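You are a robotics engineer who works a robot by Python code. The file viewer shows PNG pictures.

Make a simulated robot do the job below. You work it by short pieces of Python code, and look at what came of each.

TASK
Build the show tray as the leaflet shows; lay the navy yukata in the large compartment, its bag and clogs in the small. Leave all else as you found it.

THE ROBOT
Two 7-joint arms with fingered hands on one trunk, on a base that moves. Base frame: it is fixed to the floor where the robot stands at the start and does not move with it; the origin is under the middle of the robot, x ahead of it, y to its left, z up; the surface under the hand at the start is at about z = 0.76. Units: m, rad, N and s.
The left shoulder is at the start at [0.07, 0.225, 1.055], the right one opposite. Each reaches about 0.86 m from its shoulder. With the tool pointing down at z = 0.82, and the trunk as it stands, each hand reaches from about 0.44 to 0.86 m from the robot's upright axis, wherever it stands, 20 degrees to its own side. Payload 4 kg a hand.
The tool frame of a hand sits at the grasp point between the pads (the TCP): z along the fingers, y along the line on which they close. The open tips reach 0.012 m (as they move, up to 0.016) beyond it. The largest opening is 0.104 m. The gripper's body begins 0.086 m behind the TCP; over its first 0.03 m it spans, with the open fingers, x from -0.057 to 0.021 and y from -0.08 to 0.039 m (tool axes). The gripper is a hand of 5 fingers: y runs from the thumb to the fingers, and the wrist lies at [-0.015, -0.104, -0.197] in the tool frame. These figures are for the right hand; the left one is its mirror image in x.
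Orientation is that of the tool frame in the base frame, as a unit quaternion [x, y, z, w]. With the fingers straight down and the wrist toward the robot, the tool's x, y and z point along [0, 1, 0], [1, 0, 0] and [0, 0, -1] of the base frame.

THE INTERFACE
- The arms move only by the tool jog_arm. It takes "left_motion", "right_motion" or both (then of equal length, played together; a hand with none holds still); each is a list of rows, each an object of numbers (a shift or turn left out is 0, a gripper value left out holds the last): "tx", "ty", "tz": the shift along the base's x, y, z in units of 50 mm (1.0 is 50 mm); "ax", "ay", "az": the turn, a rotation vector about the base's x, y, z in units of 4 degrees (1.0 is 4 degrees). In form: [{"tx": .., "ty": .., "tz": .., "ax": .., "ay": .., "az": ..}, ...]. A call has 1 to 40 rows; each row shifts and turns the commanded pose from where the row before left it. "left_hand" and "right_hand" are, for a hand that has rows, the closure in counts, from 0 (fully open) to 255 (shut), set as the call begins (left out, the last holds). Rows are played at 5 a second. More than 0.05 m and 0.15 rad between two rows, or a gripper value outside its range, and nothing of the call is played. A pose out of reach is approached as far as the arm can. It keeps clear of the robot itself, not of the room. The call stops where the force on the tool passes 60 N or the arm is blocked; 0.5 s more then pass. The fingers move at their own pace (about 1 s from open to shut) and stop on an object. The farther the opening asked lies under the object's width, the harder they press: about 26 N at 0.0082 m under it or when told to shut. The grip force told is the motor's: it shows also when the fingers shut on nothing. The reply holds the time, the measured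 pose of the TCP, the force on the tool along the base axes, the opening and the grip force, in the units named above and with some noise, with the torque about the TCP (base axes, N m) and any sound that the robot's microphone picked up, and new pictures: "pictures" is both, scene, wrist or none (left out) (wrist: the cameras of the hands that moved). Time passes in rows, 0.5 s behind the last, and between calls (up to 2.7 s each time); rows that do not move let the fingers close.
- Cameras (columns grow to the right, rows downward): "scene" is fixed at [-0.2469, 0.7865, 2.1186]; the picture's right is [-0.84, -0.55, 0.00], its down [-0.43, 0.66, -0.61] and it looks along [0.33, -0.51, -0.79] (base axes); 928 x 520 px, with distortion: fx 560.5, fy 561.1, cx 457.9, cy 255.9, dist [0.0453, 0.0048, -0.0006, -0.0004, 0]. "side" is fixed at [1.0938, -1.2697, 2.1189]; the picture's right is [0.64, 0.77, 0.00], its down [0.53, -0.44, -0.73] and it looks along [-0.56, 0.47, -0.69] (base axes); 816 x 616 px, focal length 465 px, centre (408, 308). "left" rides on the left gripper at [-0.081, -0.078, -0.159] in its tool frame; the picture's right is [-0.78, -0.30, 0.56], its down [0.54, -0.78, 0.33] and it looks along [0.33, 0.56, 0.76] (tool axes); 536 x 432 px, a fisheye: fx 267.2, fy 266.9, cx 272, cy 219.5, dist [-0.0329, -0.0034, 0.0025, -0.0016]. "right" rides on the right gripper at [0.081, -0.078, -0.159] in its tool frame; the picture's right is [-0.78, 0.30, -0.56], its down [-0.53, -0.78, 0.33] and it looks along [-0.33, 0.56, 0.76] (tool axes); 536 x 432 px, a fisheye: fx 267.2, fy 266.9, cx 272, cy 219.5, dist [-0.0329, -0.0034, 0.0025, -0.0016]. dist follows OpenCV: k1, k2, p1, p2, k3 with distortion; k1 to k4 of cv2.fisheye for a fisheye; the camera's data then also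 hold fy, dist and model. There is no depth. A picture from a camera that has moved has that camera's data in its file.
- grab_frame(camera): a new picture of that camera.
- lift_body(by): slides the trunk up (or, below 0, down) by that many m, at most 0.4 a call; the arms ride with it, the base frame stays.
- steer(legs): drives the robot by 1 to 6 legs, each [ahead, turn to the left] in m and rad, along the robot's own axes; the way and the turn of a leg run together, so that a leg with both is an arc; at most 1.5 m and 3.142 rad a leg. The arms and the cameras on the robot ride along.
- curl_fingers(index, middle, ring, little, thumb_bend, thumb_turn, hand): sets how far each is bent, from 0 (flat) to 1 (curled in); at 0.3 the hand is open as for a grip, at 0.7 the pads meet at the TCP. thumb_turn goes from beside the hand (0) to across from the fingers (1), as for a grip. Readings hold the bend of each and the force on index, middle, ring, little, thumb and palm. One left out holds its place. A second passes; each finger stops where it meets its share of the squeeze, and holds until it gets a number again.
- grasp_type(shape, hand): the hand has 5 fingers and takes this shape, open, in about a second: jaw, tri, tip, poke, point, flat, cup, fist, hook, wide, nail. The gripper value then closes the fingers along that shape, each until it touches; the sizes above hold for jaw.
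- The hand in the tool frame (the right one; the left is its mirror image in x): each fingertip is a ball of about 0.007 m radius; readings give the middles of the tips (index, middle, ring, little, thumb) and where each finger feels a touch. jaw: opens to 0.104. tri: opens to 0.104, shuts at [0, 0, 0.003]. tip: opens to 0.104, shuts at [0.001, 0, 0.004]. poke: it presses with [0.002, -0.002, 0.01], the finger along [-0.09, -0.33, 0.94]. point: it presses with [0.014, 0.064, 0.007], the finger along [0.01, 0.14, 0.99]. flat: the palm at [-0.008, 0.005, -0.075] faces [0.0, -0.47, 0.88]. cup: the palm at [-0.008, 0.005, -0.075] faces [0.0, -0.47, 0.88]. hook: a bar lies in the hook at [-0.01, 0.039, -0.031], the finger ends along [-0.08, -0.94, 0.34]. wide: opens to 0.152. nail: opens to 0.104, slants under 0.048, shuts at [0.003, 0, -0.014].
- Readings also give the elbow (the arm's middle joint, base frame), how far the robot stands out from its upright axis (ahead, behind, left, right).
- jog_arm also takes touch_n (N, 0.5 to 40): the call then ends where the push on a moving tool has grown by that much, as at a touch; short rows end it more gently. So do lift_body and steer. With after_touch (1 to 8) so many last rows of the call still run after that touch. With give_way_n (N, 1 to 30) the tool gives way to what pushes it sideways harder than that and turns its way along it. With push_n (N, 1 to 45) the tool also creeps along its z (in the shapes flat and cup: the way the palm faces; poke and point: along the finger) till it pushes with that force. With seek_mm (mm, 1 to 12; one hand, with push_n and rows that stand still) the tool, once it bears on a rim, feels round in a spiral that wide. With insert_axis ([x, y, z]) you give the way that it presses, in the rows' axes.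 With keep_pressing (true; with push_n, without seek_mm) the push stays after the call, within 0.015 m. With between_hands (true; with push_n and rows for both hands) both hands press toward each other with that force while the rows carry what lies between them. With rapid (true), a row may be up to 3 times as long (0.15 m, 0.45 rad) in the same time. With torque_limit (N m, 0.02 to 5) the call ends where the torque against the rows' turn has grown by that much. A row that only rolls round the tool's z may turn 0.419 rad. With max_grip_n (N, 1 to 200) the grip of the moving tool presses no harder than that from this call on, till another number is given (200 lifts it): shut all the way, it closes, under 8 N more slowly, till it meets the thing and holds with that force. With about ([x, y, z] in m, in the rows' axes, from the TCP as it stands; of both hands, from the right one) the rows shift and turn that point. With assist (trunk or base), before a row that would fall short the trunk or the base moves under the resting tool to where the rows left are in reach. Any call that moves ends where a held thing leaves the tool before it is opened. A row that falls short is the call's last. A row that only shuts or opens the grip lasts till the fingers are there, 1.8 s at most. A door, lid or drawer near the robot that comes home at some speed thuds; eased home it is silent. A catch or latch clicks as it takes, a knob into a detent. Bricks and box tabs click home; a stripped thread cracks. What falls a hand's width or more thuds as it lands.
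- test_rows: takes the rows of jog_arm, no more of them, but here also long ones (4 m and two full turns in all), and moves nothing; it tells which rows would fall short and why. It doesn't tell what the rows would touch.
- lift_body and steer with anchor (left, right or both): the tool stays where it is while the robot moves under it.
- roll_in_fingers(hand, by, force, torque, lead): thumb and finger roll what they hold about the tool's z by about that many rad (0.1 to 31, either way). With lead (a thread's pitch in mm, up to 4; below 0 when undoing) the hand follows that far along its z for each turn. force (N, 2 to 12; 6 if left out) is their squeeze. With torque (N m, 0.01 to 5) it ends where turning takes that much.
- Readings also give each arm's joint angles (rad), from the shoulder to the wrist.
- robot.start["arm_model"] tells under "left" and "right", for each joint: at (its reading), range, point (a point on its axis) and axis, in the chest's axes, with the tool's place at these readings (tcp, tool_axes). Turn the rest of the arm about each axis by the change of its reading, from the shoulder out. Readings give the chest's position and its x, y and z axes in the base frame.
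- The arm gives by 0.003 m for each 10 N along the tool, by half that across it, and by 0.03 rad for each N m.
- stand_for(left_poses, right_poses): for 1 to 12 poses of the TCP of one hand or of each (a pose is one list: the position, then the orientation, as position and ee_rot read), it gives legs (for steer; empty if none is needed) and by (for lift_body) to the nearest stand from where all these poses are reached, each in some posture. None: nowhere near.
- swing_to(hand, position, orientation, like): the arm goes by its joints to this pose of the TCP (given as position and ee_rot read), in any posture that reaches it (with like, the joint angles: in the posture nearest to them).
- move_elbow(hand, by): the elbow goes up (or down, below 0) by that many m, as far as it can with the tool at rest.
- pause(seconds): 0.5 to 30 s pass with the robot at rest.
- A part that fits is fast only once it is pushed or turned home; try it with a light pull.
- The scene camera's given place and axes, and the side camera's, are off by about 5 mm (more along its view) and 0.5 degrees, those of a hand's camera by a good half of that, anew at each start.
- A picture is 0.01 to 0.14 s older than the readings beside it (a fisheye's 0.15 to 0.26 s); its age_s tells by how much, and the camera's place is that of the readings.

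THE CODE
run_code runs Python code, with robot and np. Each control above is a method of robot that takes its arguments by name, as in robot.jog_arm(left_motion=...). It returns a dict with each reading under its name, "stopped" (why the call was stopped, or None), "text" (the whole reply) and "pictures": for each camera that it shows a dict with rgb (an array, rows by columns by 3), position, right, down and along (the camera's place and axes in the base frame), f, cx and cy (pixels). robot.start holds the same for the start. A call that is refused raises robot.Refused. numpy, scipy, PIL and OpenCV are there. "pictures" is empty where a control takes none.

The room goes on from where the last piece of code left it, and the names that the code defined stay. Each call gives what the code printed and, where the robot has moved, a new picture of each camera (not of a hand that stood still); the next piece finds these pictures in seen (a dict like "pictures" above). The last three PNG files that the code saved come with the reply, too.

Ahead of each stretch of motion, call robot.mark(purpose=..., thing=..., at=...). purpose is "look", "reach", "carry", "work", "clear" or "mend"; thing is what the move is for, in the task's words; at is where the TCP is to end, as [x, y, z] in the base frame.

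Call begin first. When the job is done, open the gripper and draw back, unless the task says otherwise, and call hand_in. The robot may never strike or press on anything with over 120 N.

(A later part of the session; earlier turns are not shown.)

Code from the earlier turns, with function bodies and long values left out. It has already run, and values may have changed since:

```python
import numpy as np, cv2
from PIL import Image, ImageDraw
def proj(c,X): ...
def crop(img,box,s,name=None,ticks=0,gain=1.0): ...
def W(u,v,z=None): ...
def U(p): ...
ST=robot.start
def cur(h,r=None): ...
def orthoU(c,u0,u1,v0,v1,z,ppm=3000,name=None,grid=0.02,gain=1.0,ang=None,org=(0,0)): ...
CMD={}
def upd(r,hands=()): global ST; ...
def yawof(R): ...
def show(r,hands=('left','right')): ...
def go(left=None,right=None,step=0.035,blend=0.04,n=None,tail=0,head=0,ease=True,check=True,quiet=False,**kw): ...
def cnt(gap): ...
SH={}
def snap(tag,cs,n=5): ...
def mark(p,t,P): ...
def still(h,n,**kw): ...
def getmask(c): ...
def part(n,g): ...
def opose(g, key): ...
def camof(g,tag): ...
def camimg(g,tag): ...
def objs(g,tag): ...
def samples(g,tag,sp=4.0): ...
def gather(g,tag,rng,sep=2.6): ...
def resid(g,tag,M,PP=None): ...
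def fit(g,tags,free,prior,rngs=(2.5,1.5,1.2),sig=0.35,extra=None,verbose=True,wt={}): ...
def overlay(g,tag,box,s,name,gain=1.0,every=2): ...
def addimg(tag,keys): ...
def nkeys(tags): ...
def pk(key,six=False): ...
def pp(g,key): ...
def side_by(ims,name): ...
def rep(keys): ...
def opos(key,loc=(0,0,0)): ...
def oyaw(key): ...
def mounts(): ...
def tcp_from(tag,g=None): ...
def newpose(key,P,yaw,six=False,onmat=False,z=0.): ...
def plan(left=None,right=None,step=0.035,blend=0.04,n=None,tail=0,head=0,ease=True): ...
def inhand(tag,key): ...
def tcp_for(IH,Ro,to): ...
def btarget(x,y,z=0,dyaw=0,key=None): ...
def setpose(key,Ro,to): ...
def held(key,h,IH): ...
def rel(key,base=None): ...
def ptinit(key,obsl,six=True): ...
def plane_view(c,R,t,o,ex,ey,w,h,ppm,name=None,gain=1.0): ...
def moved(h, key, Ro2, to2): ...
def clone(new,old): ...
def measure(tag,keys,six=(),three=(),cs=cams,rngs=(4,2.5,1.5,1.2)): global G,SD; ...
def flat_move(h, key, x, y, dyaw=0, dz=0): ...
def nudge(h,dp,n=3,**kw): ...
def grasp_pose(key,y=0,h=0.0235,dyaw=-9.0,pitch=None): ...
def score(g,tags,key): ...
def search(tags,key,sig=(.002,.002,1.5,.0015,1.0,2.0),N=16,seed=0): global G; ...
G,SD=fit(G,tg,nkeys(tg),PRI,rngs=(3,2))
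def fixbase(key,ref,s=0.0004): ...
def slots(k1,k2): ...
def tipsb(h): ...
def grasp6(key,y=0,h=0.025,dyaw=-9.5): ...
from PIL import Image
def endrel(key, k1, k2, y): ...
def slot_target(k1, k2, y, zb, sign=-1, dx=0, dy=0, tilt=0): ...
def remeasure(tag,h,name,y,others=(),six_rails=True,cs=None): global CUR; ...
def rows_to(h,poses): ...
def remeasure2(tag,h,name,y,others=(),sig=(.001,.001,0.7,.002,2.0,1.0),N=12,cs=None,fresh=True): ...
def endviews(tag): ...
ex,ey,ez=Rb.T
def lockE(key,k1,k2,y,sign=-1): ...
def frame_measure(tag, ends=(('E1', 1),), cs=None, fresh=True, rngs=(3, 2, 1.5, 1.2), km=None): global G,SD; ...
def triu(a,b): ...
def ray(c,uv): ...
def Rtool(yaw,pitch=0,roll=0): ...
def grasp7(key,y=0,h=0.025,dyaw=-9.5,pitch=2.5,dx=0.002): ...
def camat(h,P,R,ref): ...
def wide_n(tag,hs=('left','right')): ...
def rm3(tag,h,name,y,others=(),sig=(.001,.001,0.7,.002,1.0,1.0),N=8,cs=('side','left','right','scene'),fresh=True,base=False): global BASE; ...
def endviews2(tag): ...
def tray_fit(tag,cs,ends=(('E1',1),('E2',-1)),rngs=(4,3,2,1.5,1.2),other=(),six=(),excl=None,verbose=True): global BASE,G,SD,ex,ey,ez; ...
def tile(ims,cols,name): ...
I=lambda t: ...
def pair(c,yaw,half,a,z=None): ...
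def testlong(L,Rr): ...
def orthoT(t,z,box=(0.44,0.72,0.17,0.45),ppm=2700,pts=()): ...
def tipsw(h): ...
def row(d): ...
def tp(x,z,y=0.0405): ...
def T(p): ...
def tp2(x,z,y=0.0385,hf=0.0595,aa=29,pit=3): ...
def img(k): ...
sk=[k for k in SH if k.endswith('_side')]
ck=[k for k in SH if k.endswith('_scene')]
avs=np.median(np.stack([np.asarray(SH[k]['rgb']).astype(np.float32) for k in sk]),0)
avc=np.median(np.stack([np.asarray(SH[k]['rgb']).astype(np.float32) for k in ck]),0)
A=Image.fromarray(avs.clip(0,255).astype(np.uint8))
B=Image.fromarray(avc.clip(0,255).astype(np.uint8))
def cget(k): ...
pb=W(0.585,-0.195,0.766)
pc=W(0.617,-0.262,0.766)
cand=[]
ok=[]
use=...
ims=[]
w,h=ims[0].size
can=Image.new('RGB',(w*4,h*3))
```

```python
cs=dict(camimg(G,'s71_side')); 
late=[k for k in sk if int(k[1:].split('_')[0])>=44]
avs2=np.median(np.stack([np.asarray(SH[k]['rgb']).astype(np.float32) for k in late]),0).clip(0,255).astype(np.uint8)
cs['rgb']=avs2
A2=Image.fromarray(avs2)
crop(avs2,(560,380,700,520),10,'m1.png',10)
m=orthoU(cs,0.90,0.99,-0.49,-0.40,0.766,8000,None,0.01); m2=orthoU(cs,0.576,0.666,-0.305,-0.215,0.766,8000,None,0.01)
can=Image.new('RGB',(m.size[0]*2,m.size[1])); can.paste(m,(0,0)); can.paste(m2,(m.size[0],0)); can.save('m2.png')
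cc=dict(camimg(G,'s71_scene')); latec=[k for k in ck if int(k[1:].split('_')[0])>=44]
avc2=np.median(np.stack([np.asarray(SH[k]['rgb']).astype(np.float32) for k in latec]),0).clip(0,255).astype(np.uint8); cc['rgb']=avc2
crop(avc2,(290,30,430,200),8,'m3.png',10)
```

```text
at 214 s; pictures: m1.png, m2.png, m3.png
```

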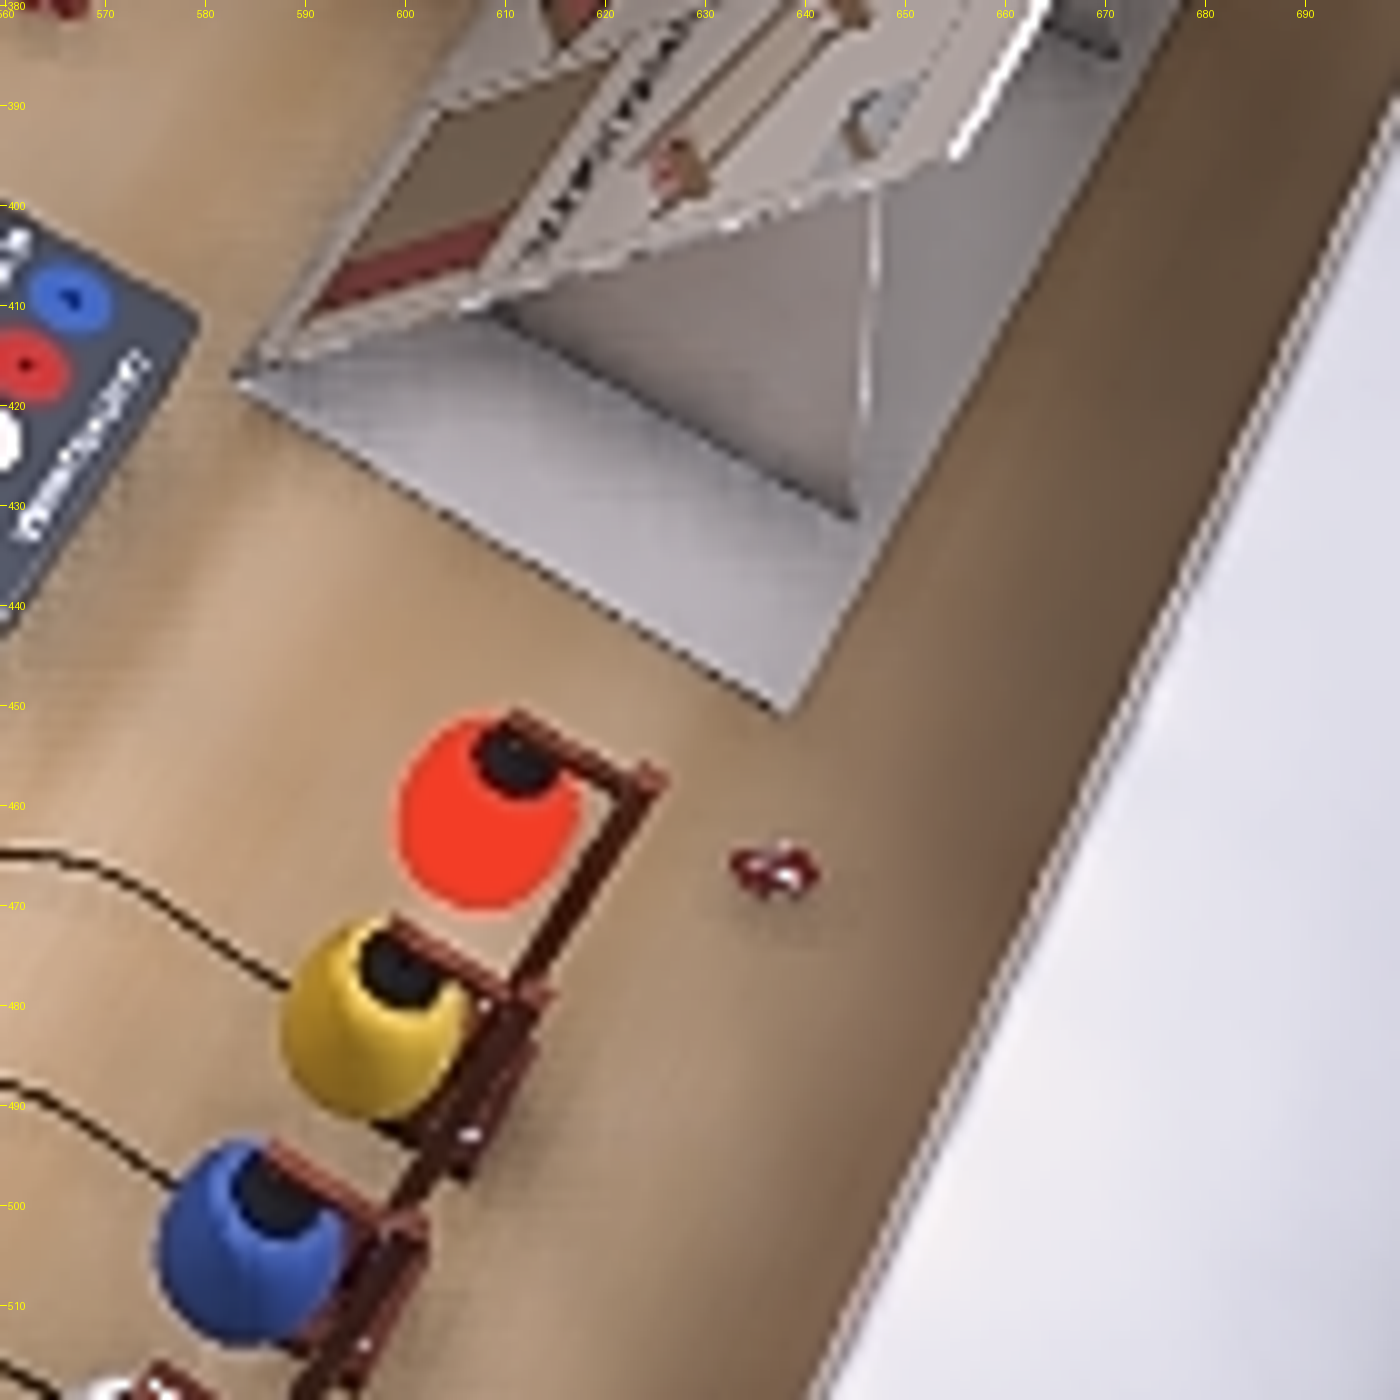

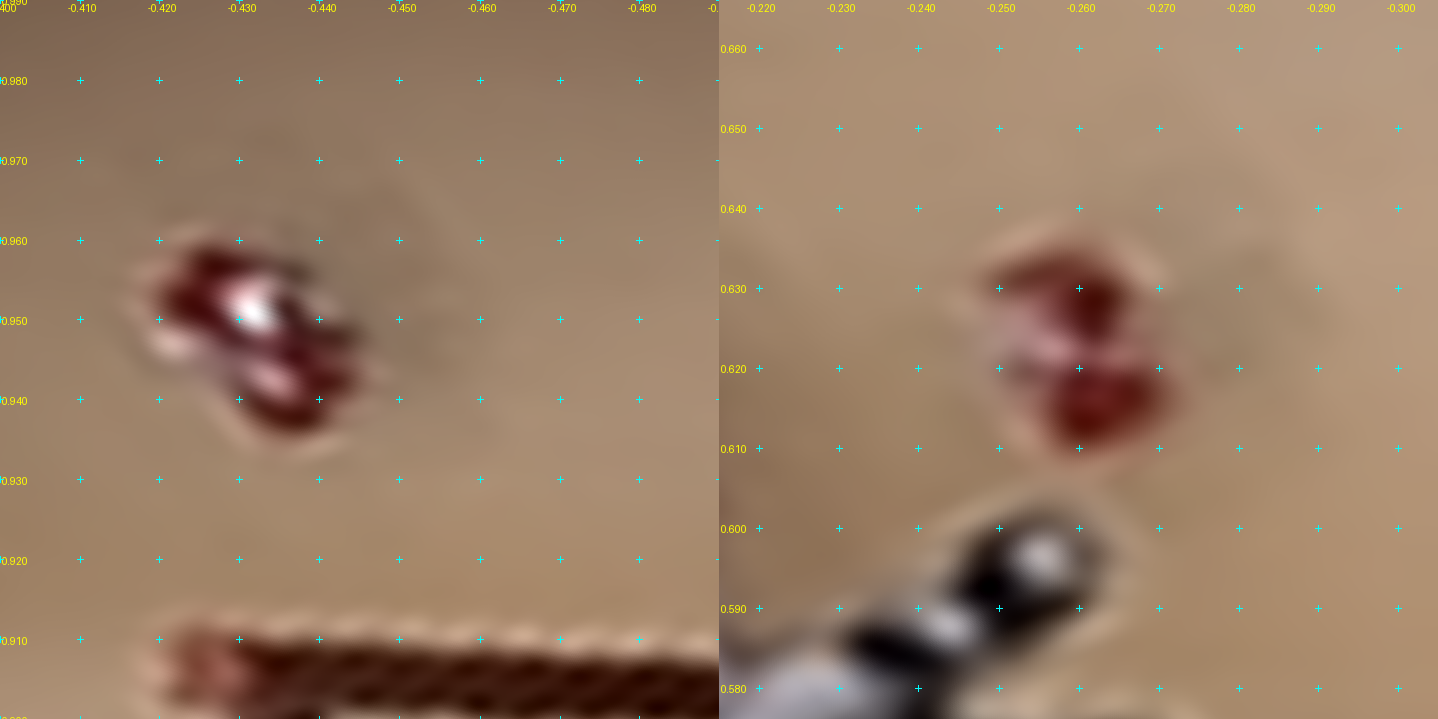

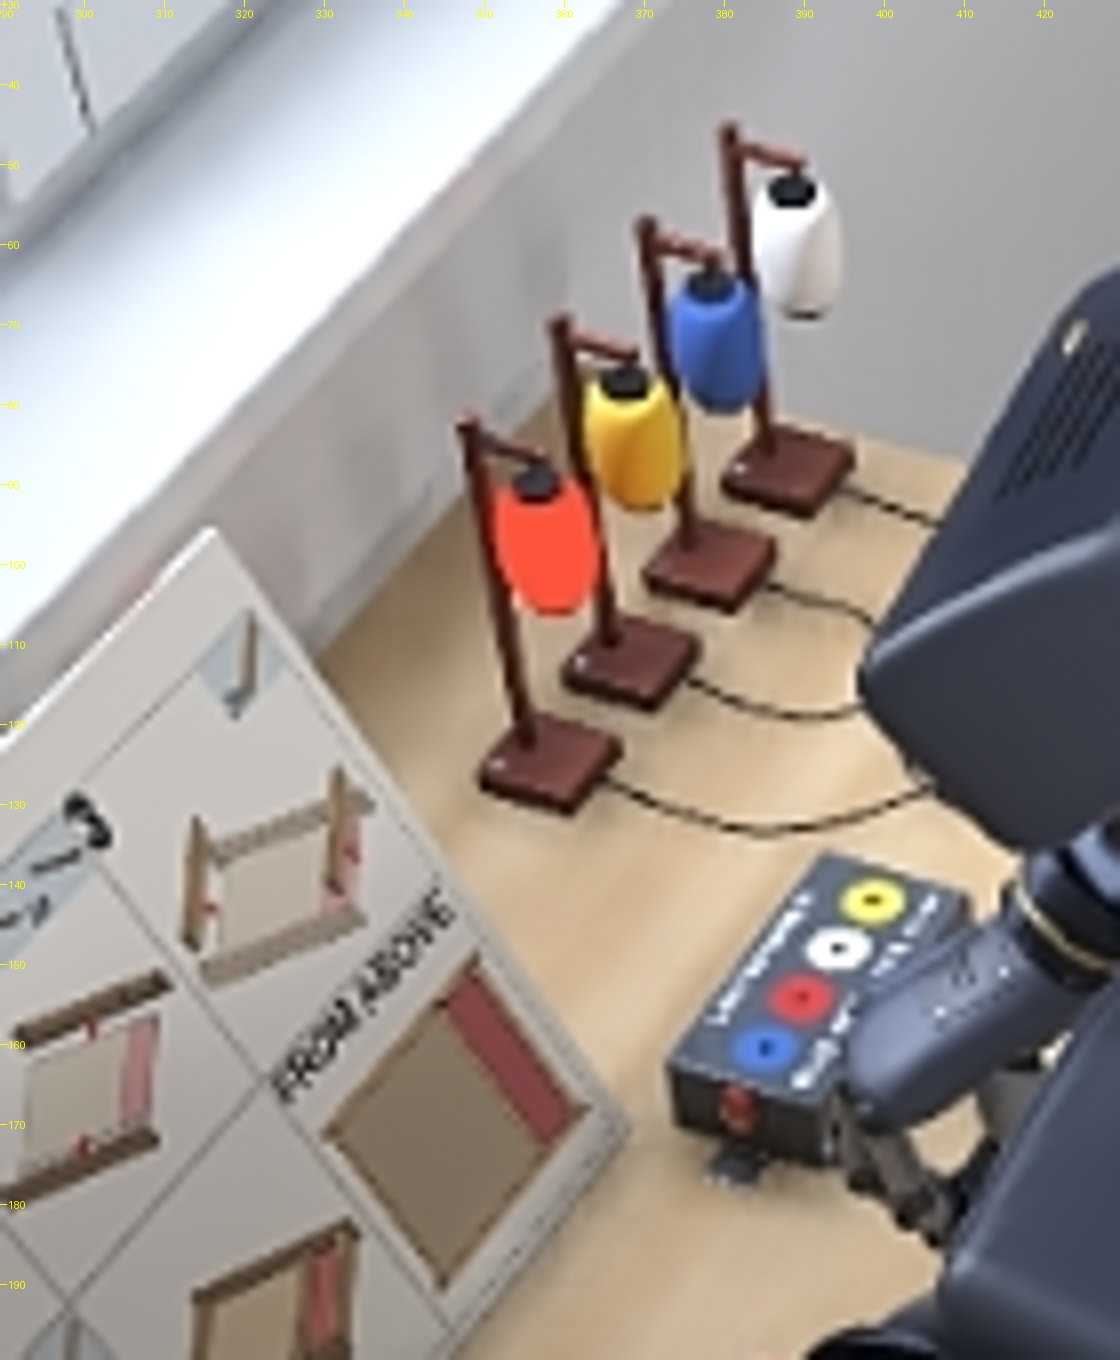

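```python
L0,R0=CMD['left'],CMD['right']
up=lambda p,d:(p[0]+np.array([0,0,d])-ex*0.25*max(0,d-0.03),p[1])
mark('clear','navy yukata',up(L0,0.075)[0])
r=go(left=[up(L0,0.03),up(L0,0.075)],right=[up(R0,0.03),up(R0,0.075)],step=0.018,blend=0.01)
snap('s74',['scene','side','left','right'],3)
img('s74_left').resize((1072,864),Image.LANCZOS).save('a.png'); img('s74_right').resize((1072,864),Image.LANCZOS).save('b.png')
```

```text
STOPPED: stopped in row 3 (right hand): the held thing left the tool; the commanded pose is now the measured one
  > left joints allow a turn about the tool's z of: [1.047, -1.571]
  > right joints allow a turn about the tool's z of: [2.793, -2.094]
  > stopped in row 3 (right hand): the held thing left the tool; the commanded pose is now the measured one
left uvz [0.6574 0.1101 0.7904] yaw -17.83 err mm [ 12.2   3.9 -68.1] rot [ 0.15 -0.26 -0.11] F [-0.3  0.3 -0.1] M [-0.01  0.02 -0.02] gap 0.0037 grip 0.1 [0.0, 0.1, 0.1, 0.0, 0.0, 0.0] elbow [0.29 0.33 0.96]
right uvz [ 0.6599 -0.0129  0.7912] yaw 40.31 err mm [ 12.6  -0.2 -67.3] rot [-0.27 -0.23 -0.  ] F [0.3 0.3 0.3] M [ 0.03 -0.01  0.  ] gap 0.0336 grip 0.0 [0.1, 0.0, 0.1, 0.0, 0.0, 0.0] elbow [ 0.43 -0.35  1.05]
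t 215.0 base [0.0459, 0.0006, 0.404] chest z 1.1738
at 215 s; pictures: scene, right, left, side, a.png, b.png
```

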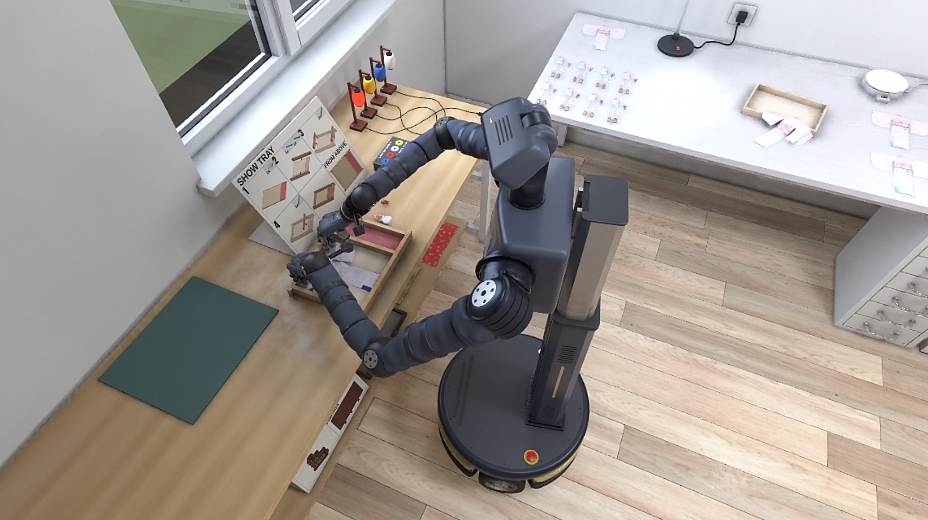

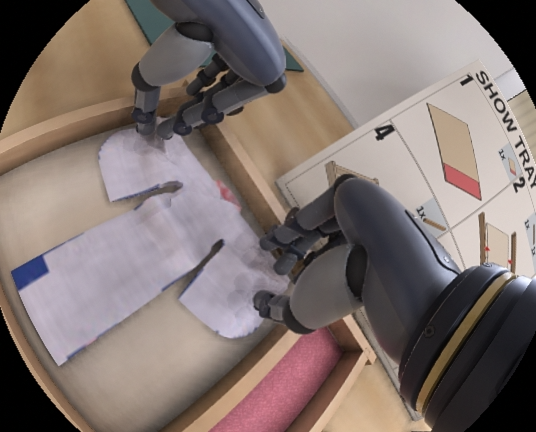

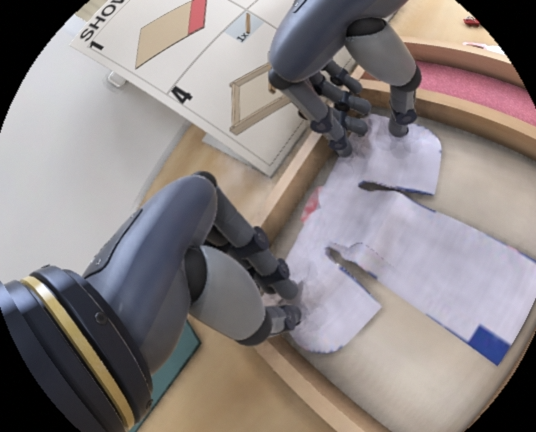

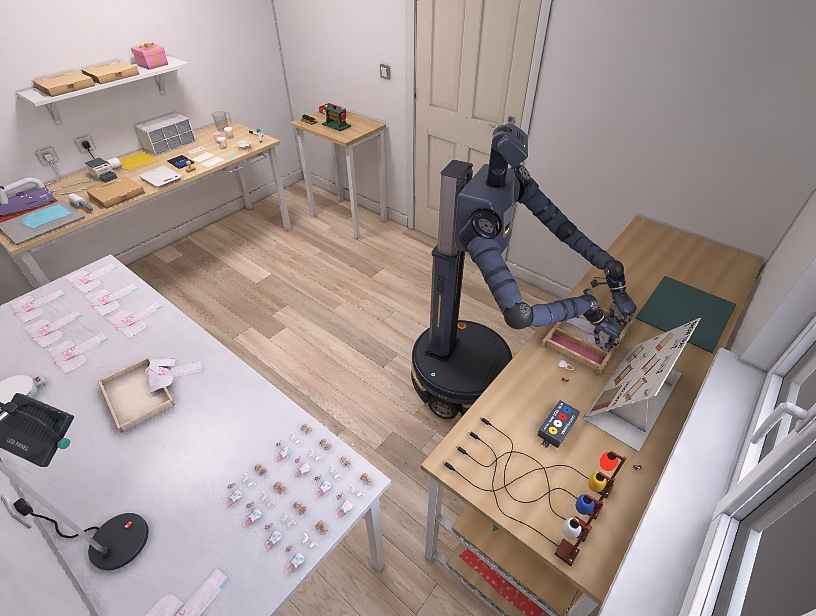

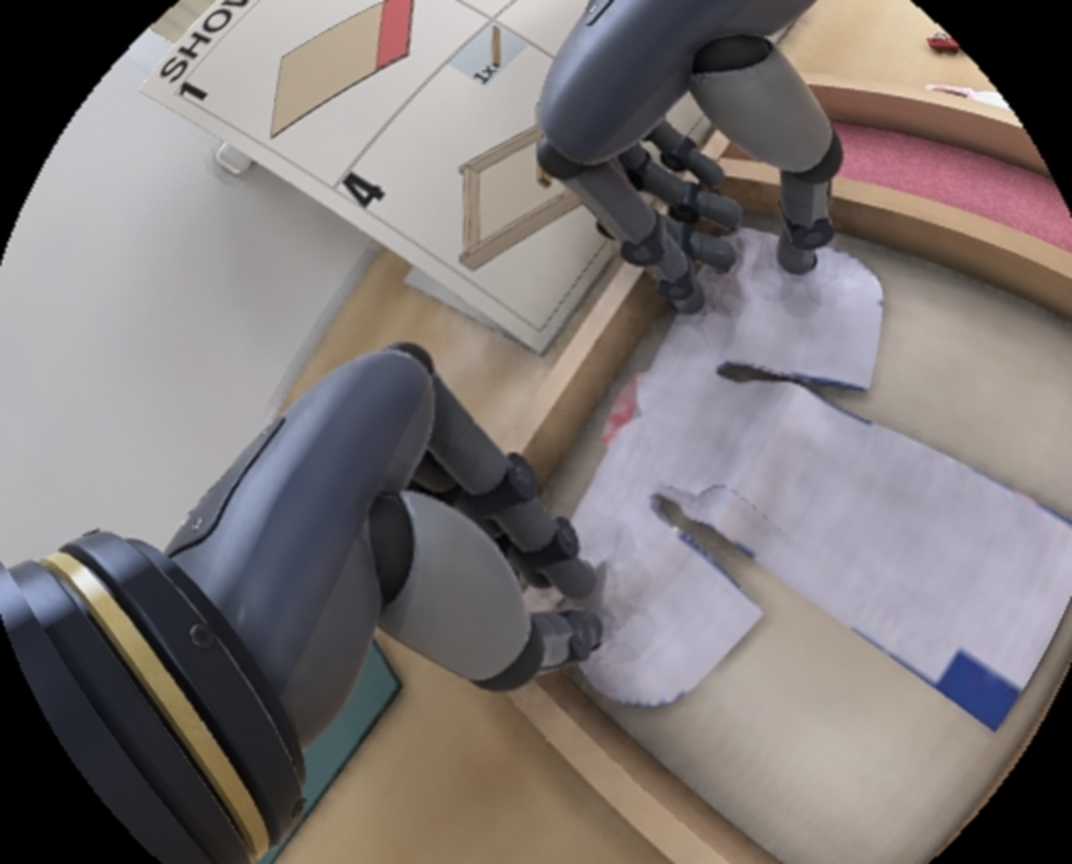

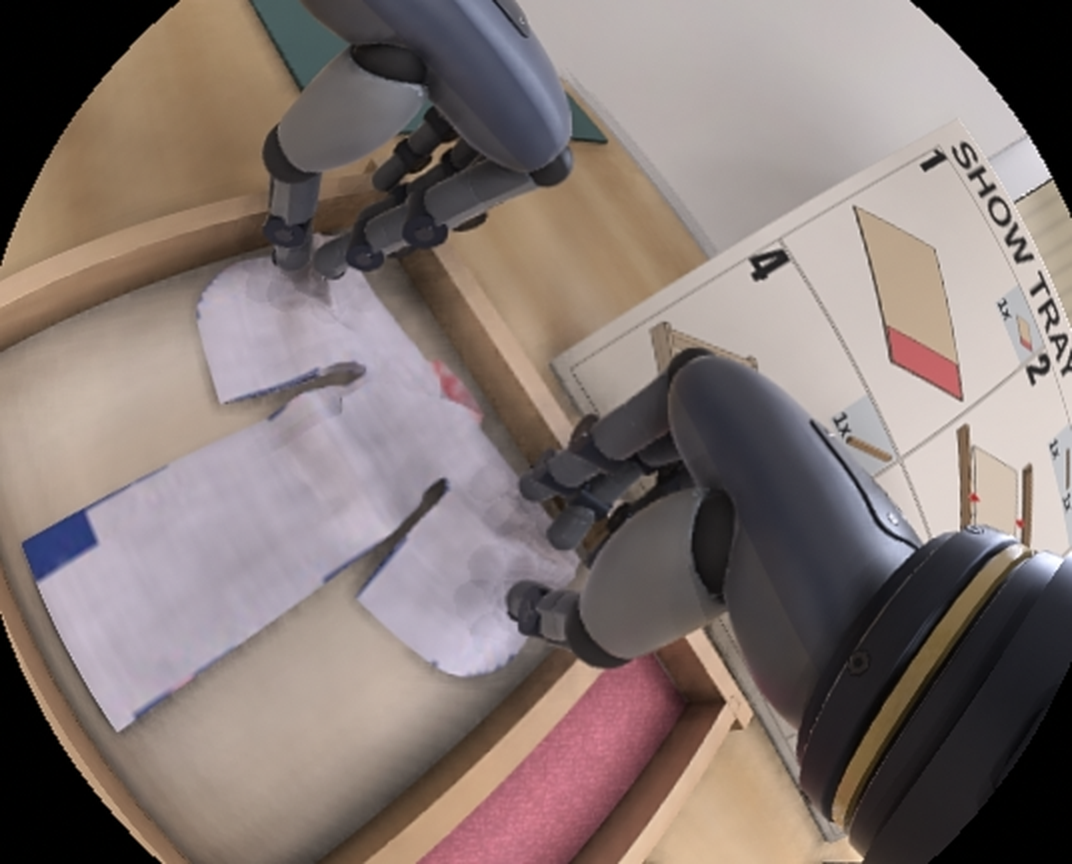

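```python
upd(ST,('left','right'))
CMD['left']=cur('left'); CMD['right']=cur('right')
L0,R0=CMD['left'],CMD['right']
BAG=W(0.5785,-0.196,0.7725); YB=-50
Lrest=(np.array([0.40,0.44,0.93]),Rtool(10,0))
Rh=(BAG+np.array([0,0,0.075]),Rtool(YB))
pl=btarget(-0.05,-0.119)[1]; pl[2]=0.783
seq=[(R0[0]+np.array([0,0,0.05]),R0[1]),Rh,(BAG,Rtool(YB)),(BAG+np.array([0,0,0.05]),Rtool(YB)),(pl+np.array([0,0,0.04]),Rtool(-1)),(pl,Rtool(-1))]
Ls=[(L0[0]+np.array([0,0,0.05]),L0[1])]+[Lrest]*5
print(testlong(Ls,seq))
print(T(BAG),U(Lrest[0]))
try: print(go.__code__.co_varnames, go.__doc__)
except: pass
print([cnt(g) for g in (0.104,0.045,0.035,0.02,0)])
```

```text
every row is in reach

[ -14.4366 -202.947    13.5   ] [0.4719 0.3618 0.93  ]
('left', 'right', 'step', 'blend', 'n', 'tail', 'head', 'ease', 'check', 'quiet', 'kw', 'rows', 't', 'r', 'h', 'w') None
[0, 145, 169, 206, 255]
at 215 s; pictures: scene, side
```

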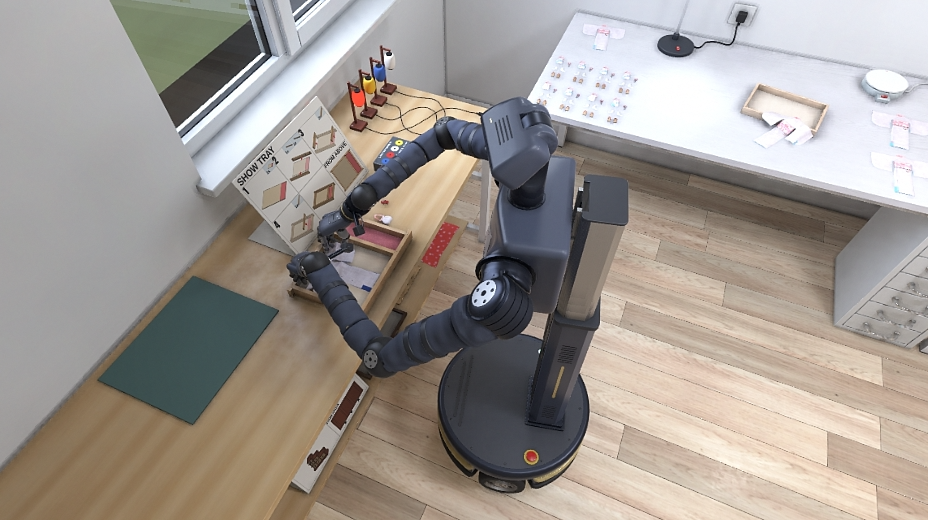

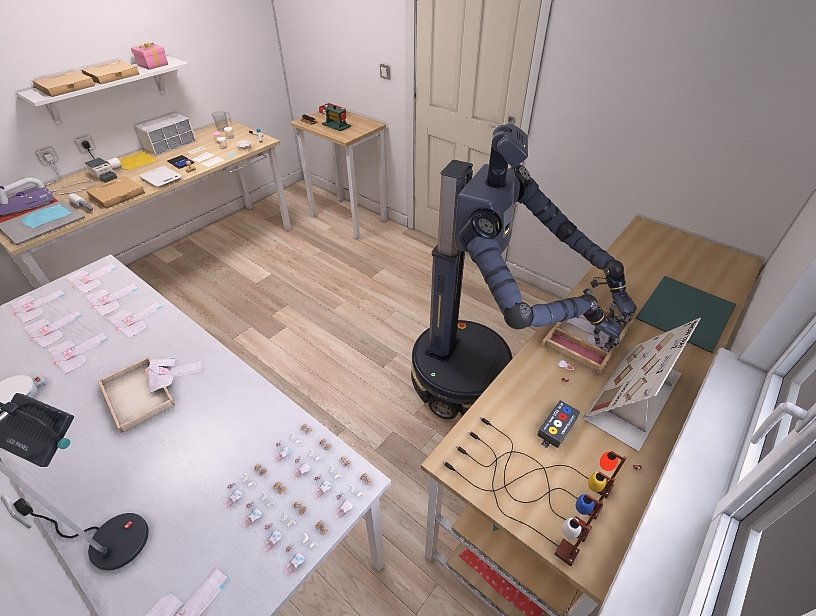

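```python
mark('reach','bag',Rh[0])
r=go(left=[(L0[0]+np.array([0,0,0.07]),L0[1]),Lrest],right=[(R0[0]+np.array([0,0,0.065]),R0[1]),Rh],step=0.035,blend=0.02)
r=robot.grasp_type(shape='tip',hand='right'); upd(r); show(r,['right'])
print(r['right_bend'],r['right_fingertips'],r['right_joint angles'])
snap('s75',['scene','side','left','right'],3)
img('s75_left').resize((1072,864),Image.LANCZOS).save('a.png'); img('s75_right').resize((1072,864),Image.LANCZOS).save('b.png')
```

```text
> left joints allow a turn about the tool's z of: [3.491, -2.269]
  > right joints allow a turn about the tool's z of: [0.698, -5.061]
left uvz [0.4711 0.36   0.9335] yaw 10.14 err mm [-0.8 -1.8  3.5] rot [0.   0.   0.14] F [-0.2  1.  -0.6] M [ 0.01  0.01 -0.03] gap 0.0037 grip 0.1 [0.0, 0.1, 0.0, 0.0, 0.0, 0.1] elbow [0.11 0.52 1.03]
right uvz [ 0.5776 -0.196   0.8491] yaw -50.12 err mm [-0.9 -0.   1.6] rot [-0.02  0.11 -0.12] F [-0.1  1.4 -0.7] M [-0.   -0.02 -0.01] gap 0.0344 grip 0.0 [0.0, 0.1, 0.1, 0.0, 0.1, 0.0] elbow [ 0.4  -0.4   1.05]
t 219.2 base [0.0459, 0.0006, 0.404] chest z 1.174
right uvz [ 0.5775 -0.196   0.8488] yaw -50.12 err mm [-1.   0.   1.3] rot [-0.13  0.09 -0.12] F [ 1.4  1.1 -0.1] M [-0.01  0.02  0.02] gap 0.0942 grip 0.0 [0.0, 0.0, 0.0, 0.1, 0.0, 0.0] elbow [ 0.4  -0.4   1.05]
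t 220.1 base [0.0459, 0.0006, 0.404] chest z 1.174
[0.32, 0.92, 0.93, 0.93, 0.34, 0.98] [[0.0012, 0.0548, 0.004], [-0.01, -0.0049, -0.0453], [-0.0256, -0.0071, -0.052], [-0.036, -0.0088, -0.0574], [-0.0003, -0.0568, 0.0021]] [0.946, 0.859, -1.206, 1.96, 0.637, -2.011, 2.169]
at 220 s; pictures: scene, right, left, side, a.png, b.png
```

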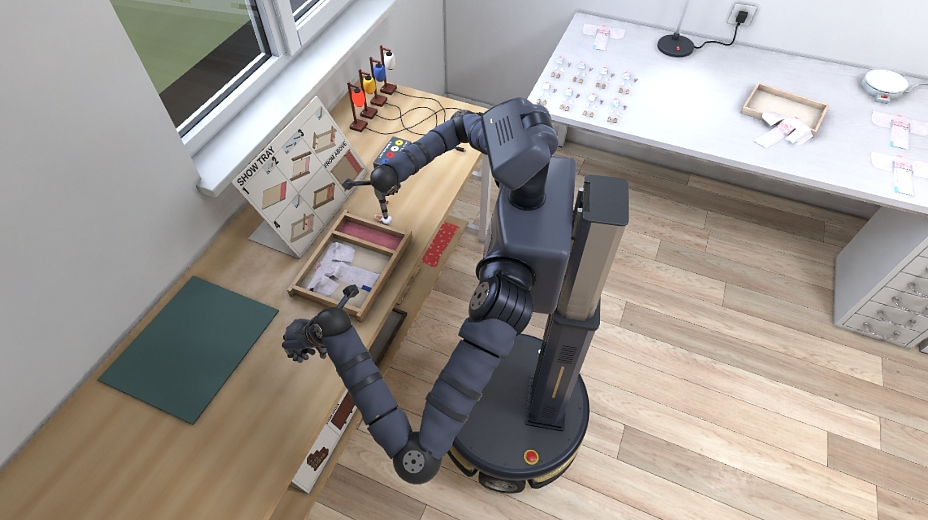

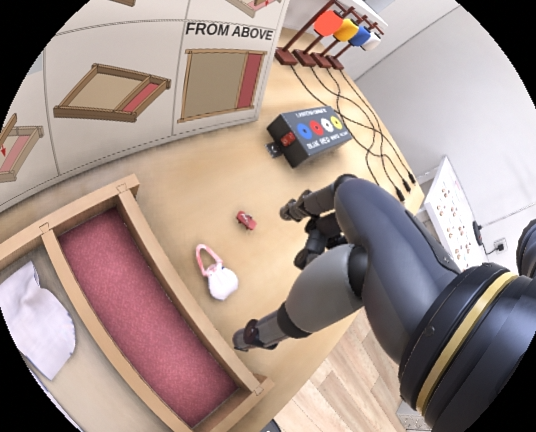

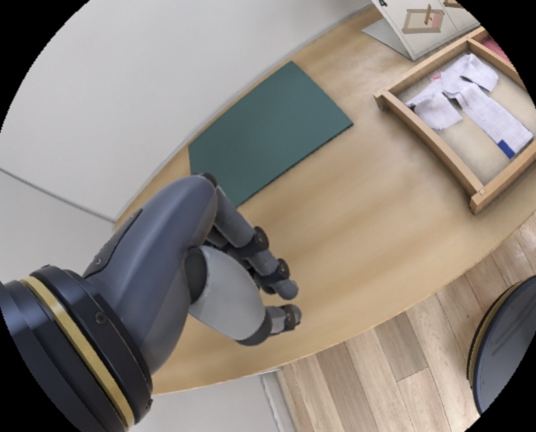

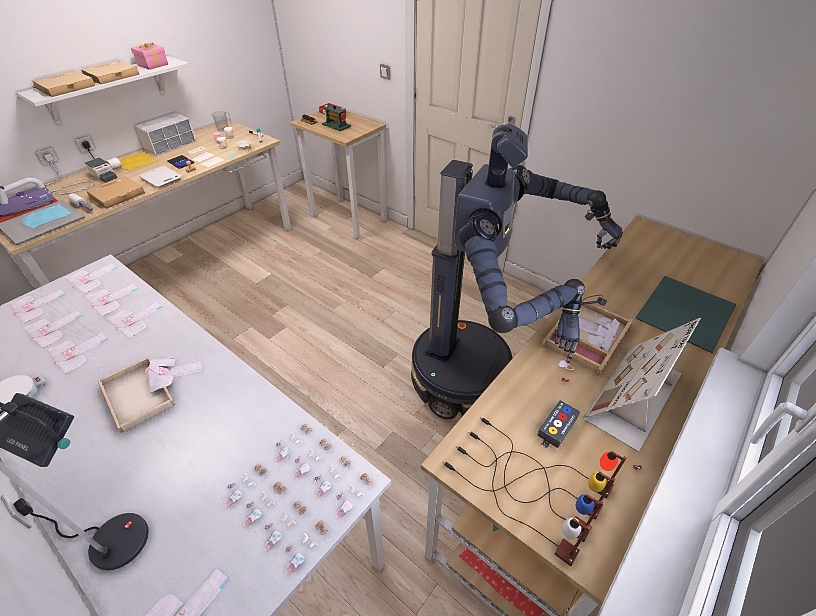

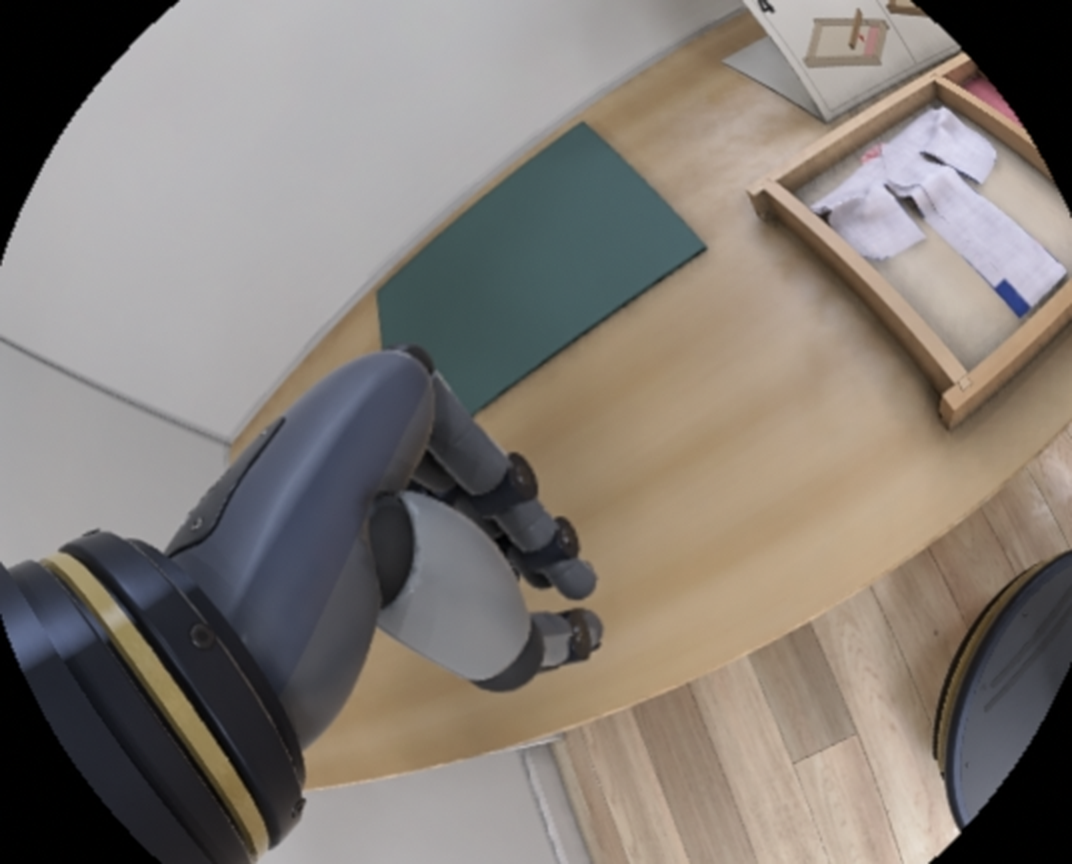

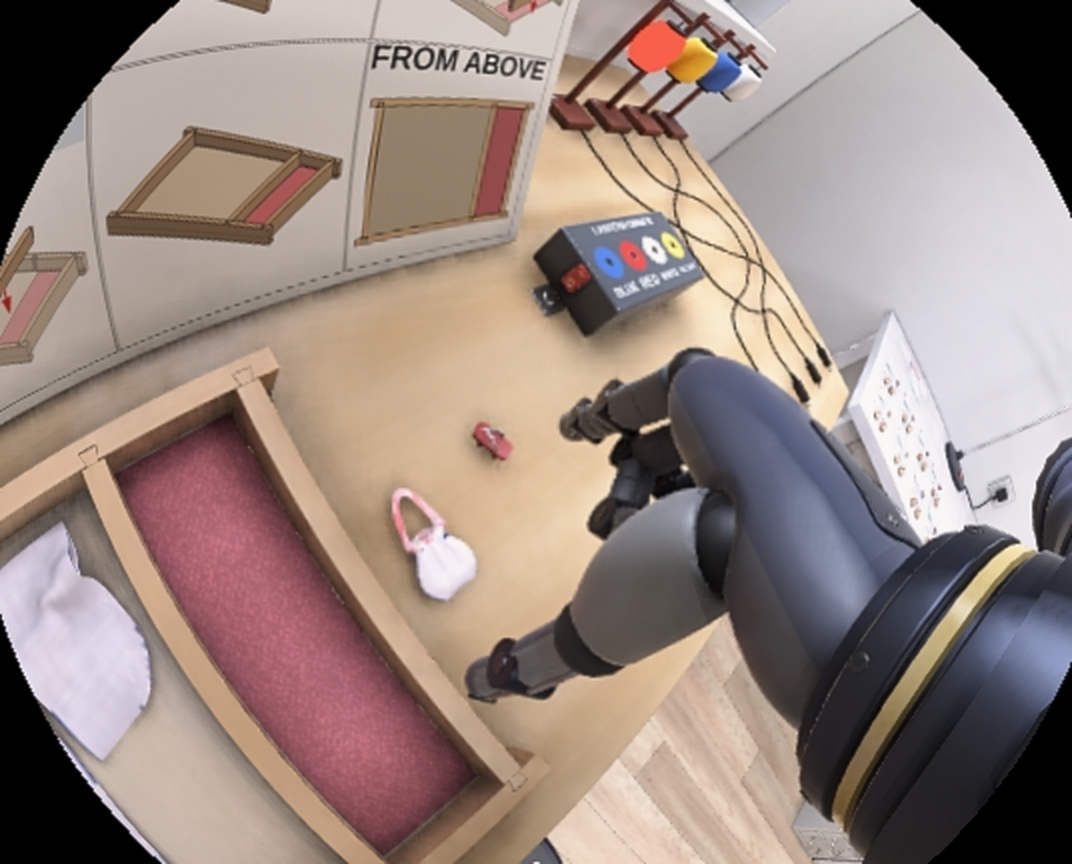

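```python
for k in ('s75_right','s75_left'):
    try: addimg(k,['mat@0'])
    except Exception as e: print(k,e)
cR=camimg(G,'s75_right'); cL=camimg(G,'s75_left')
print(tcp_from('s75_right')[0], cur('right')[0])
m1=orthoU(cR,0.53,0.66,-0.29,-0.13,0.7645,5500,None,0.01)
m2=orthoU(cR,0.46,0.73,-0.20,0.0,0.793,2650,None,0.02)
can=Image.new('RGB',(m1.size[0]+m2.size[0],max(m1.size[1],m2.size[1]))); can.paste(m1,(0,0)); can.paste(m2,(m1.size[0],0)); can.save('m1.png')
m1=orthoU(cL,0.46,0.73,-0.10,0.18,0.771,3000,None,0.02); m2=orthoU(camimg(G,'s75_scene'),0.46,0.73,-0.10,0.18,0.771,3000,None,0.02)
can=Image.new('RGB',(m1.size[0]+m2.size[0],max(m1.size[1],m2.size[1]))); can.paste(m1,(0,0)); can.paste(m2,(m1.size[0],0)); can.save('m2.png')
crop(SH['s75_left']['rgb'],(380,30,536,190),8,'m3.png',10)
```

```text
[ 0.6067 -0.0872  0.8494] [ 0.6032 -0.0901  0.8488]
at 220 s; pictures: m1.png, m2.png, m3.png
```

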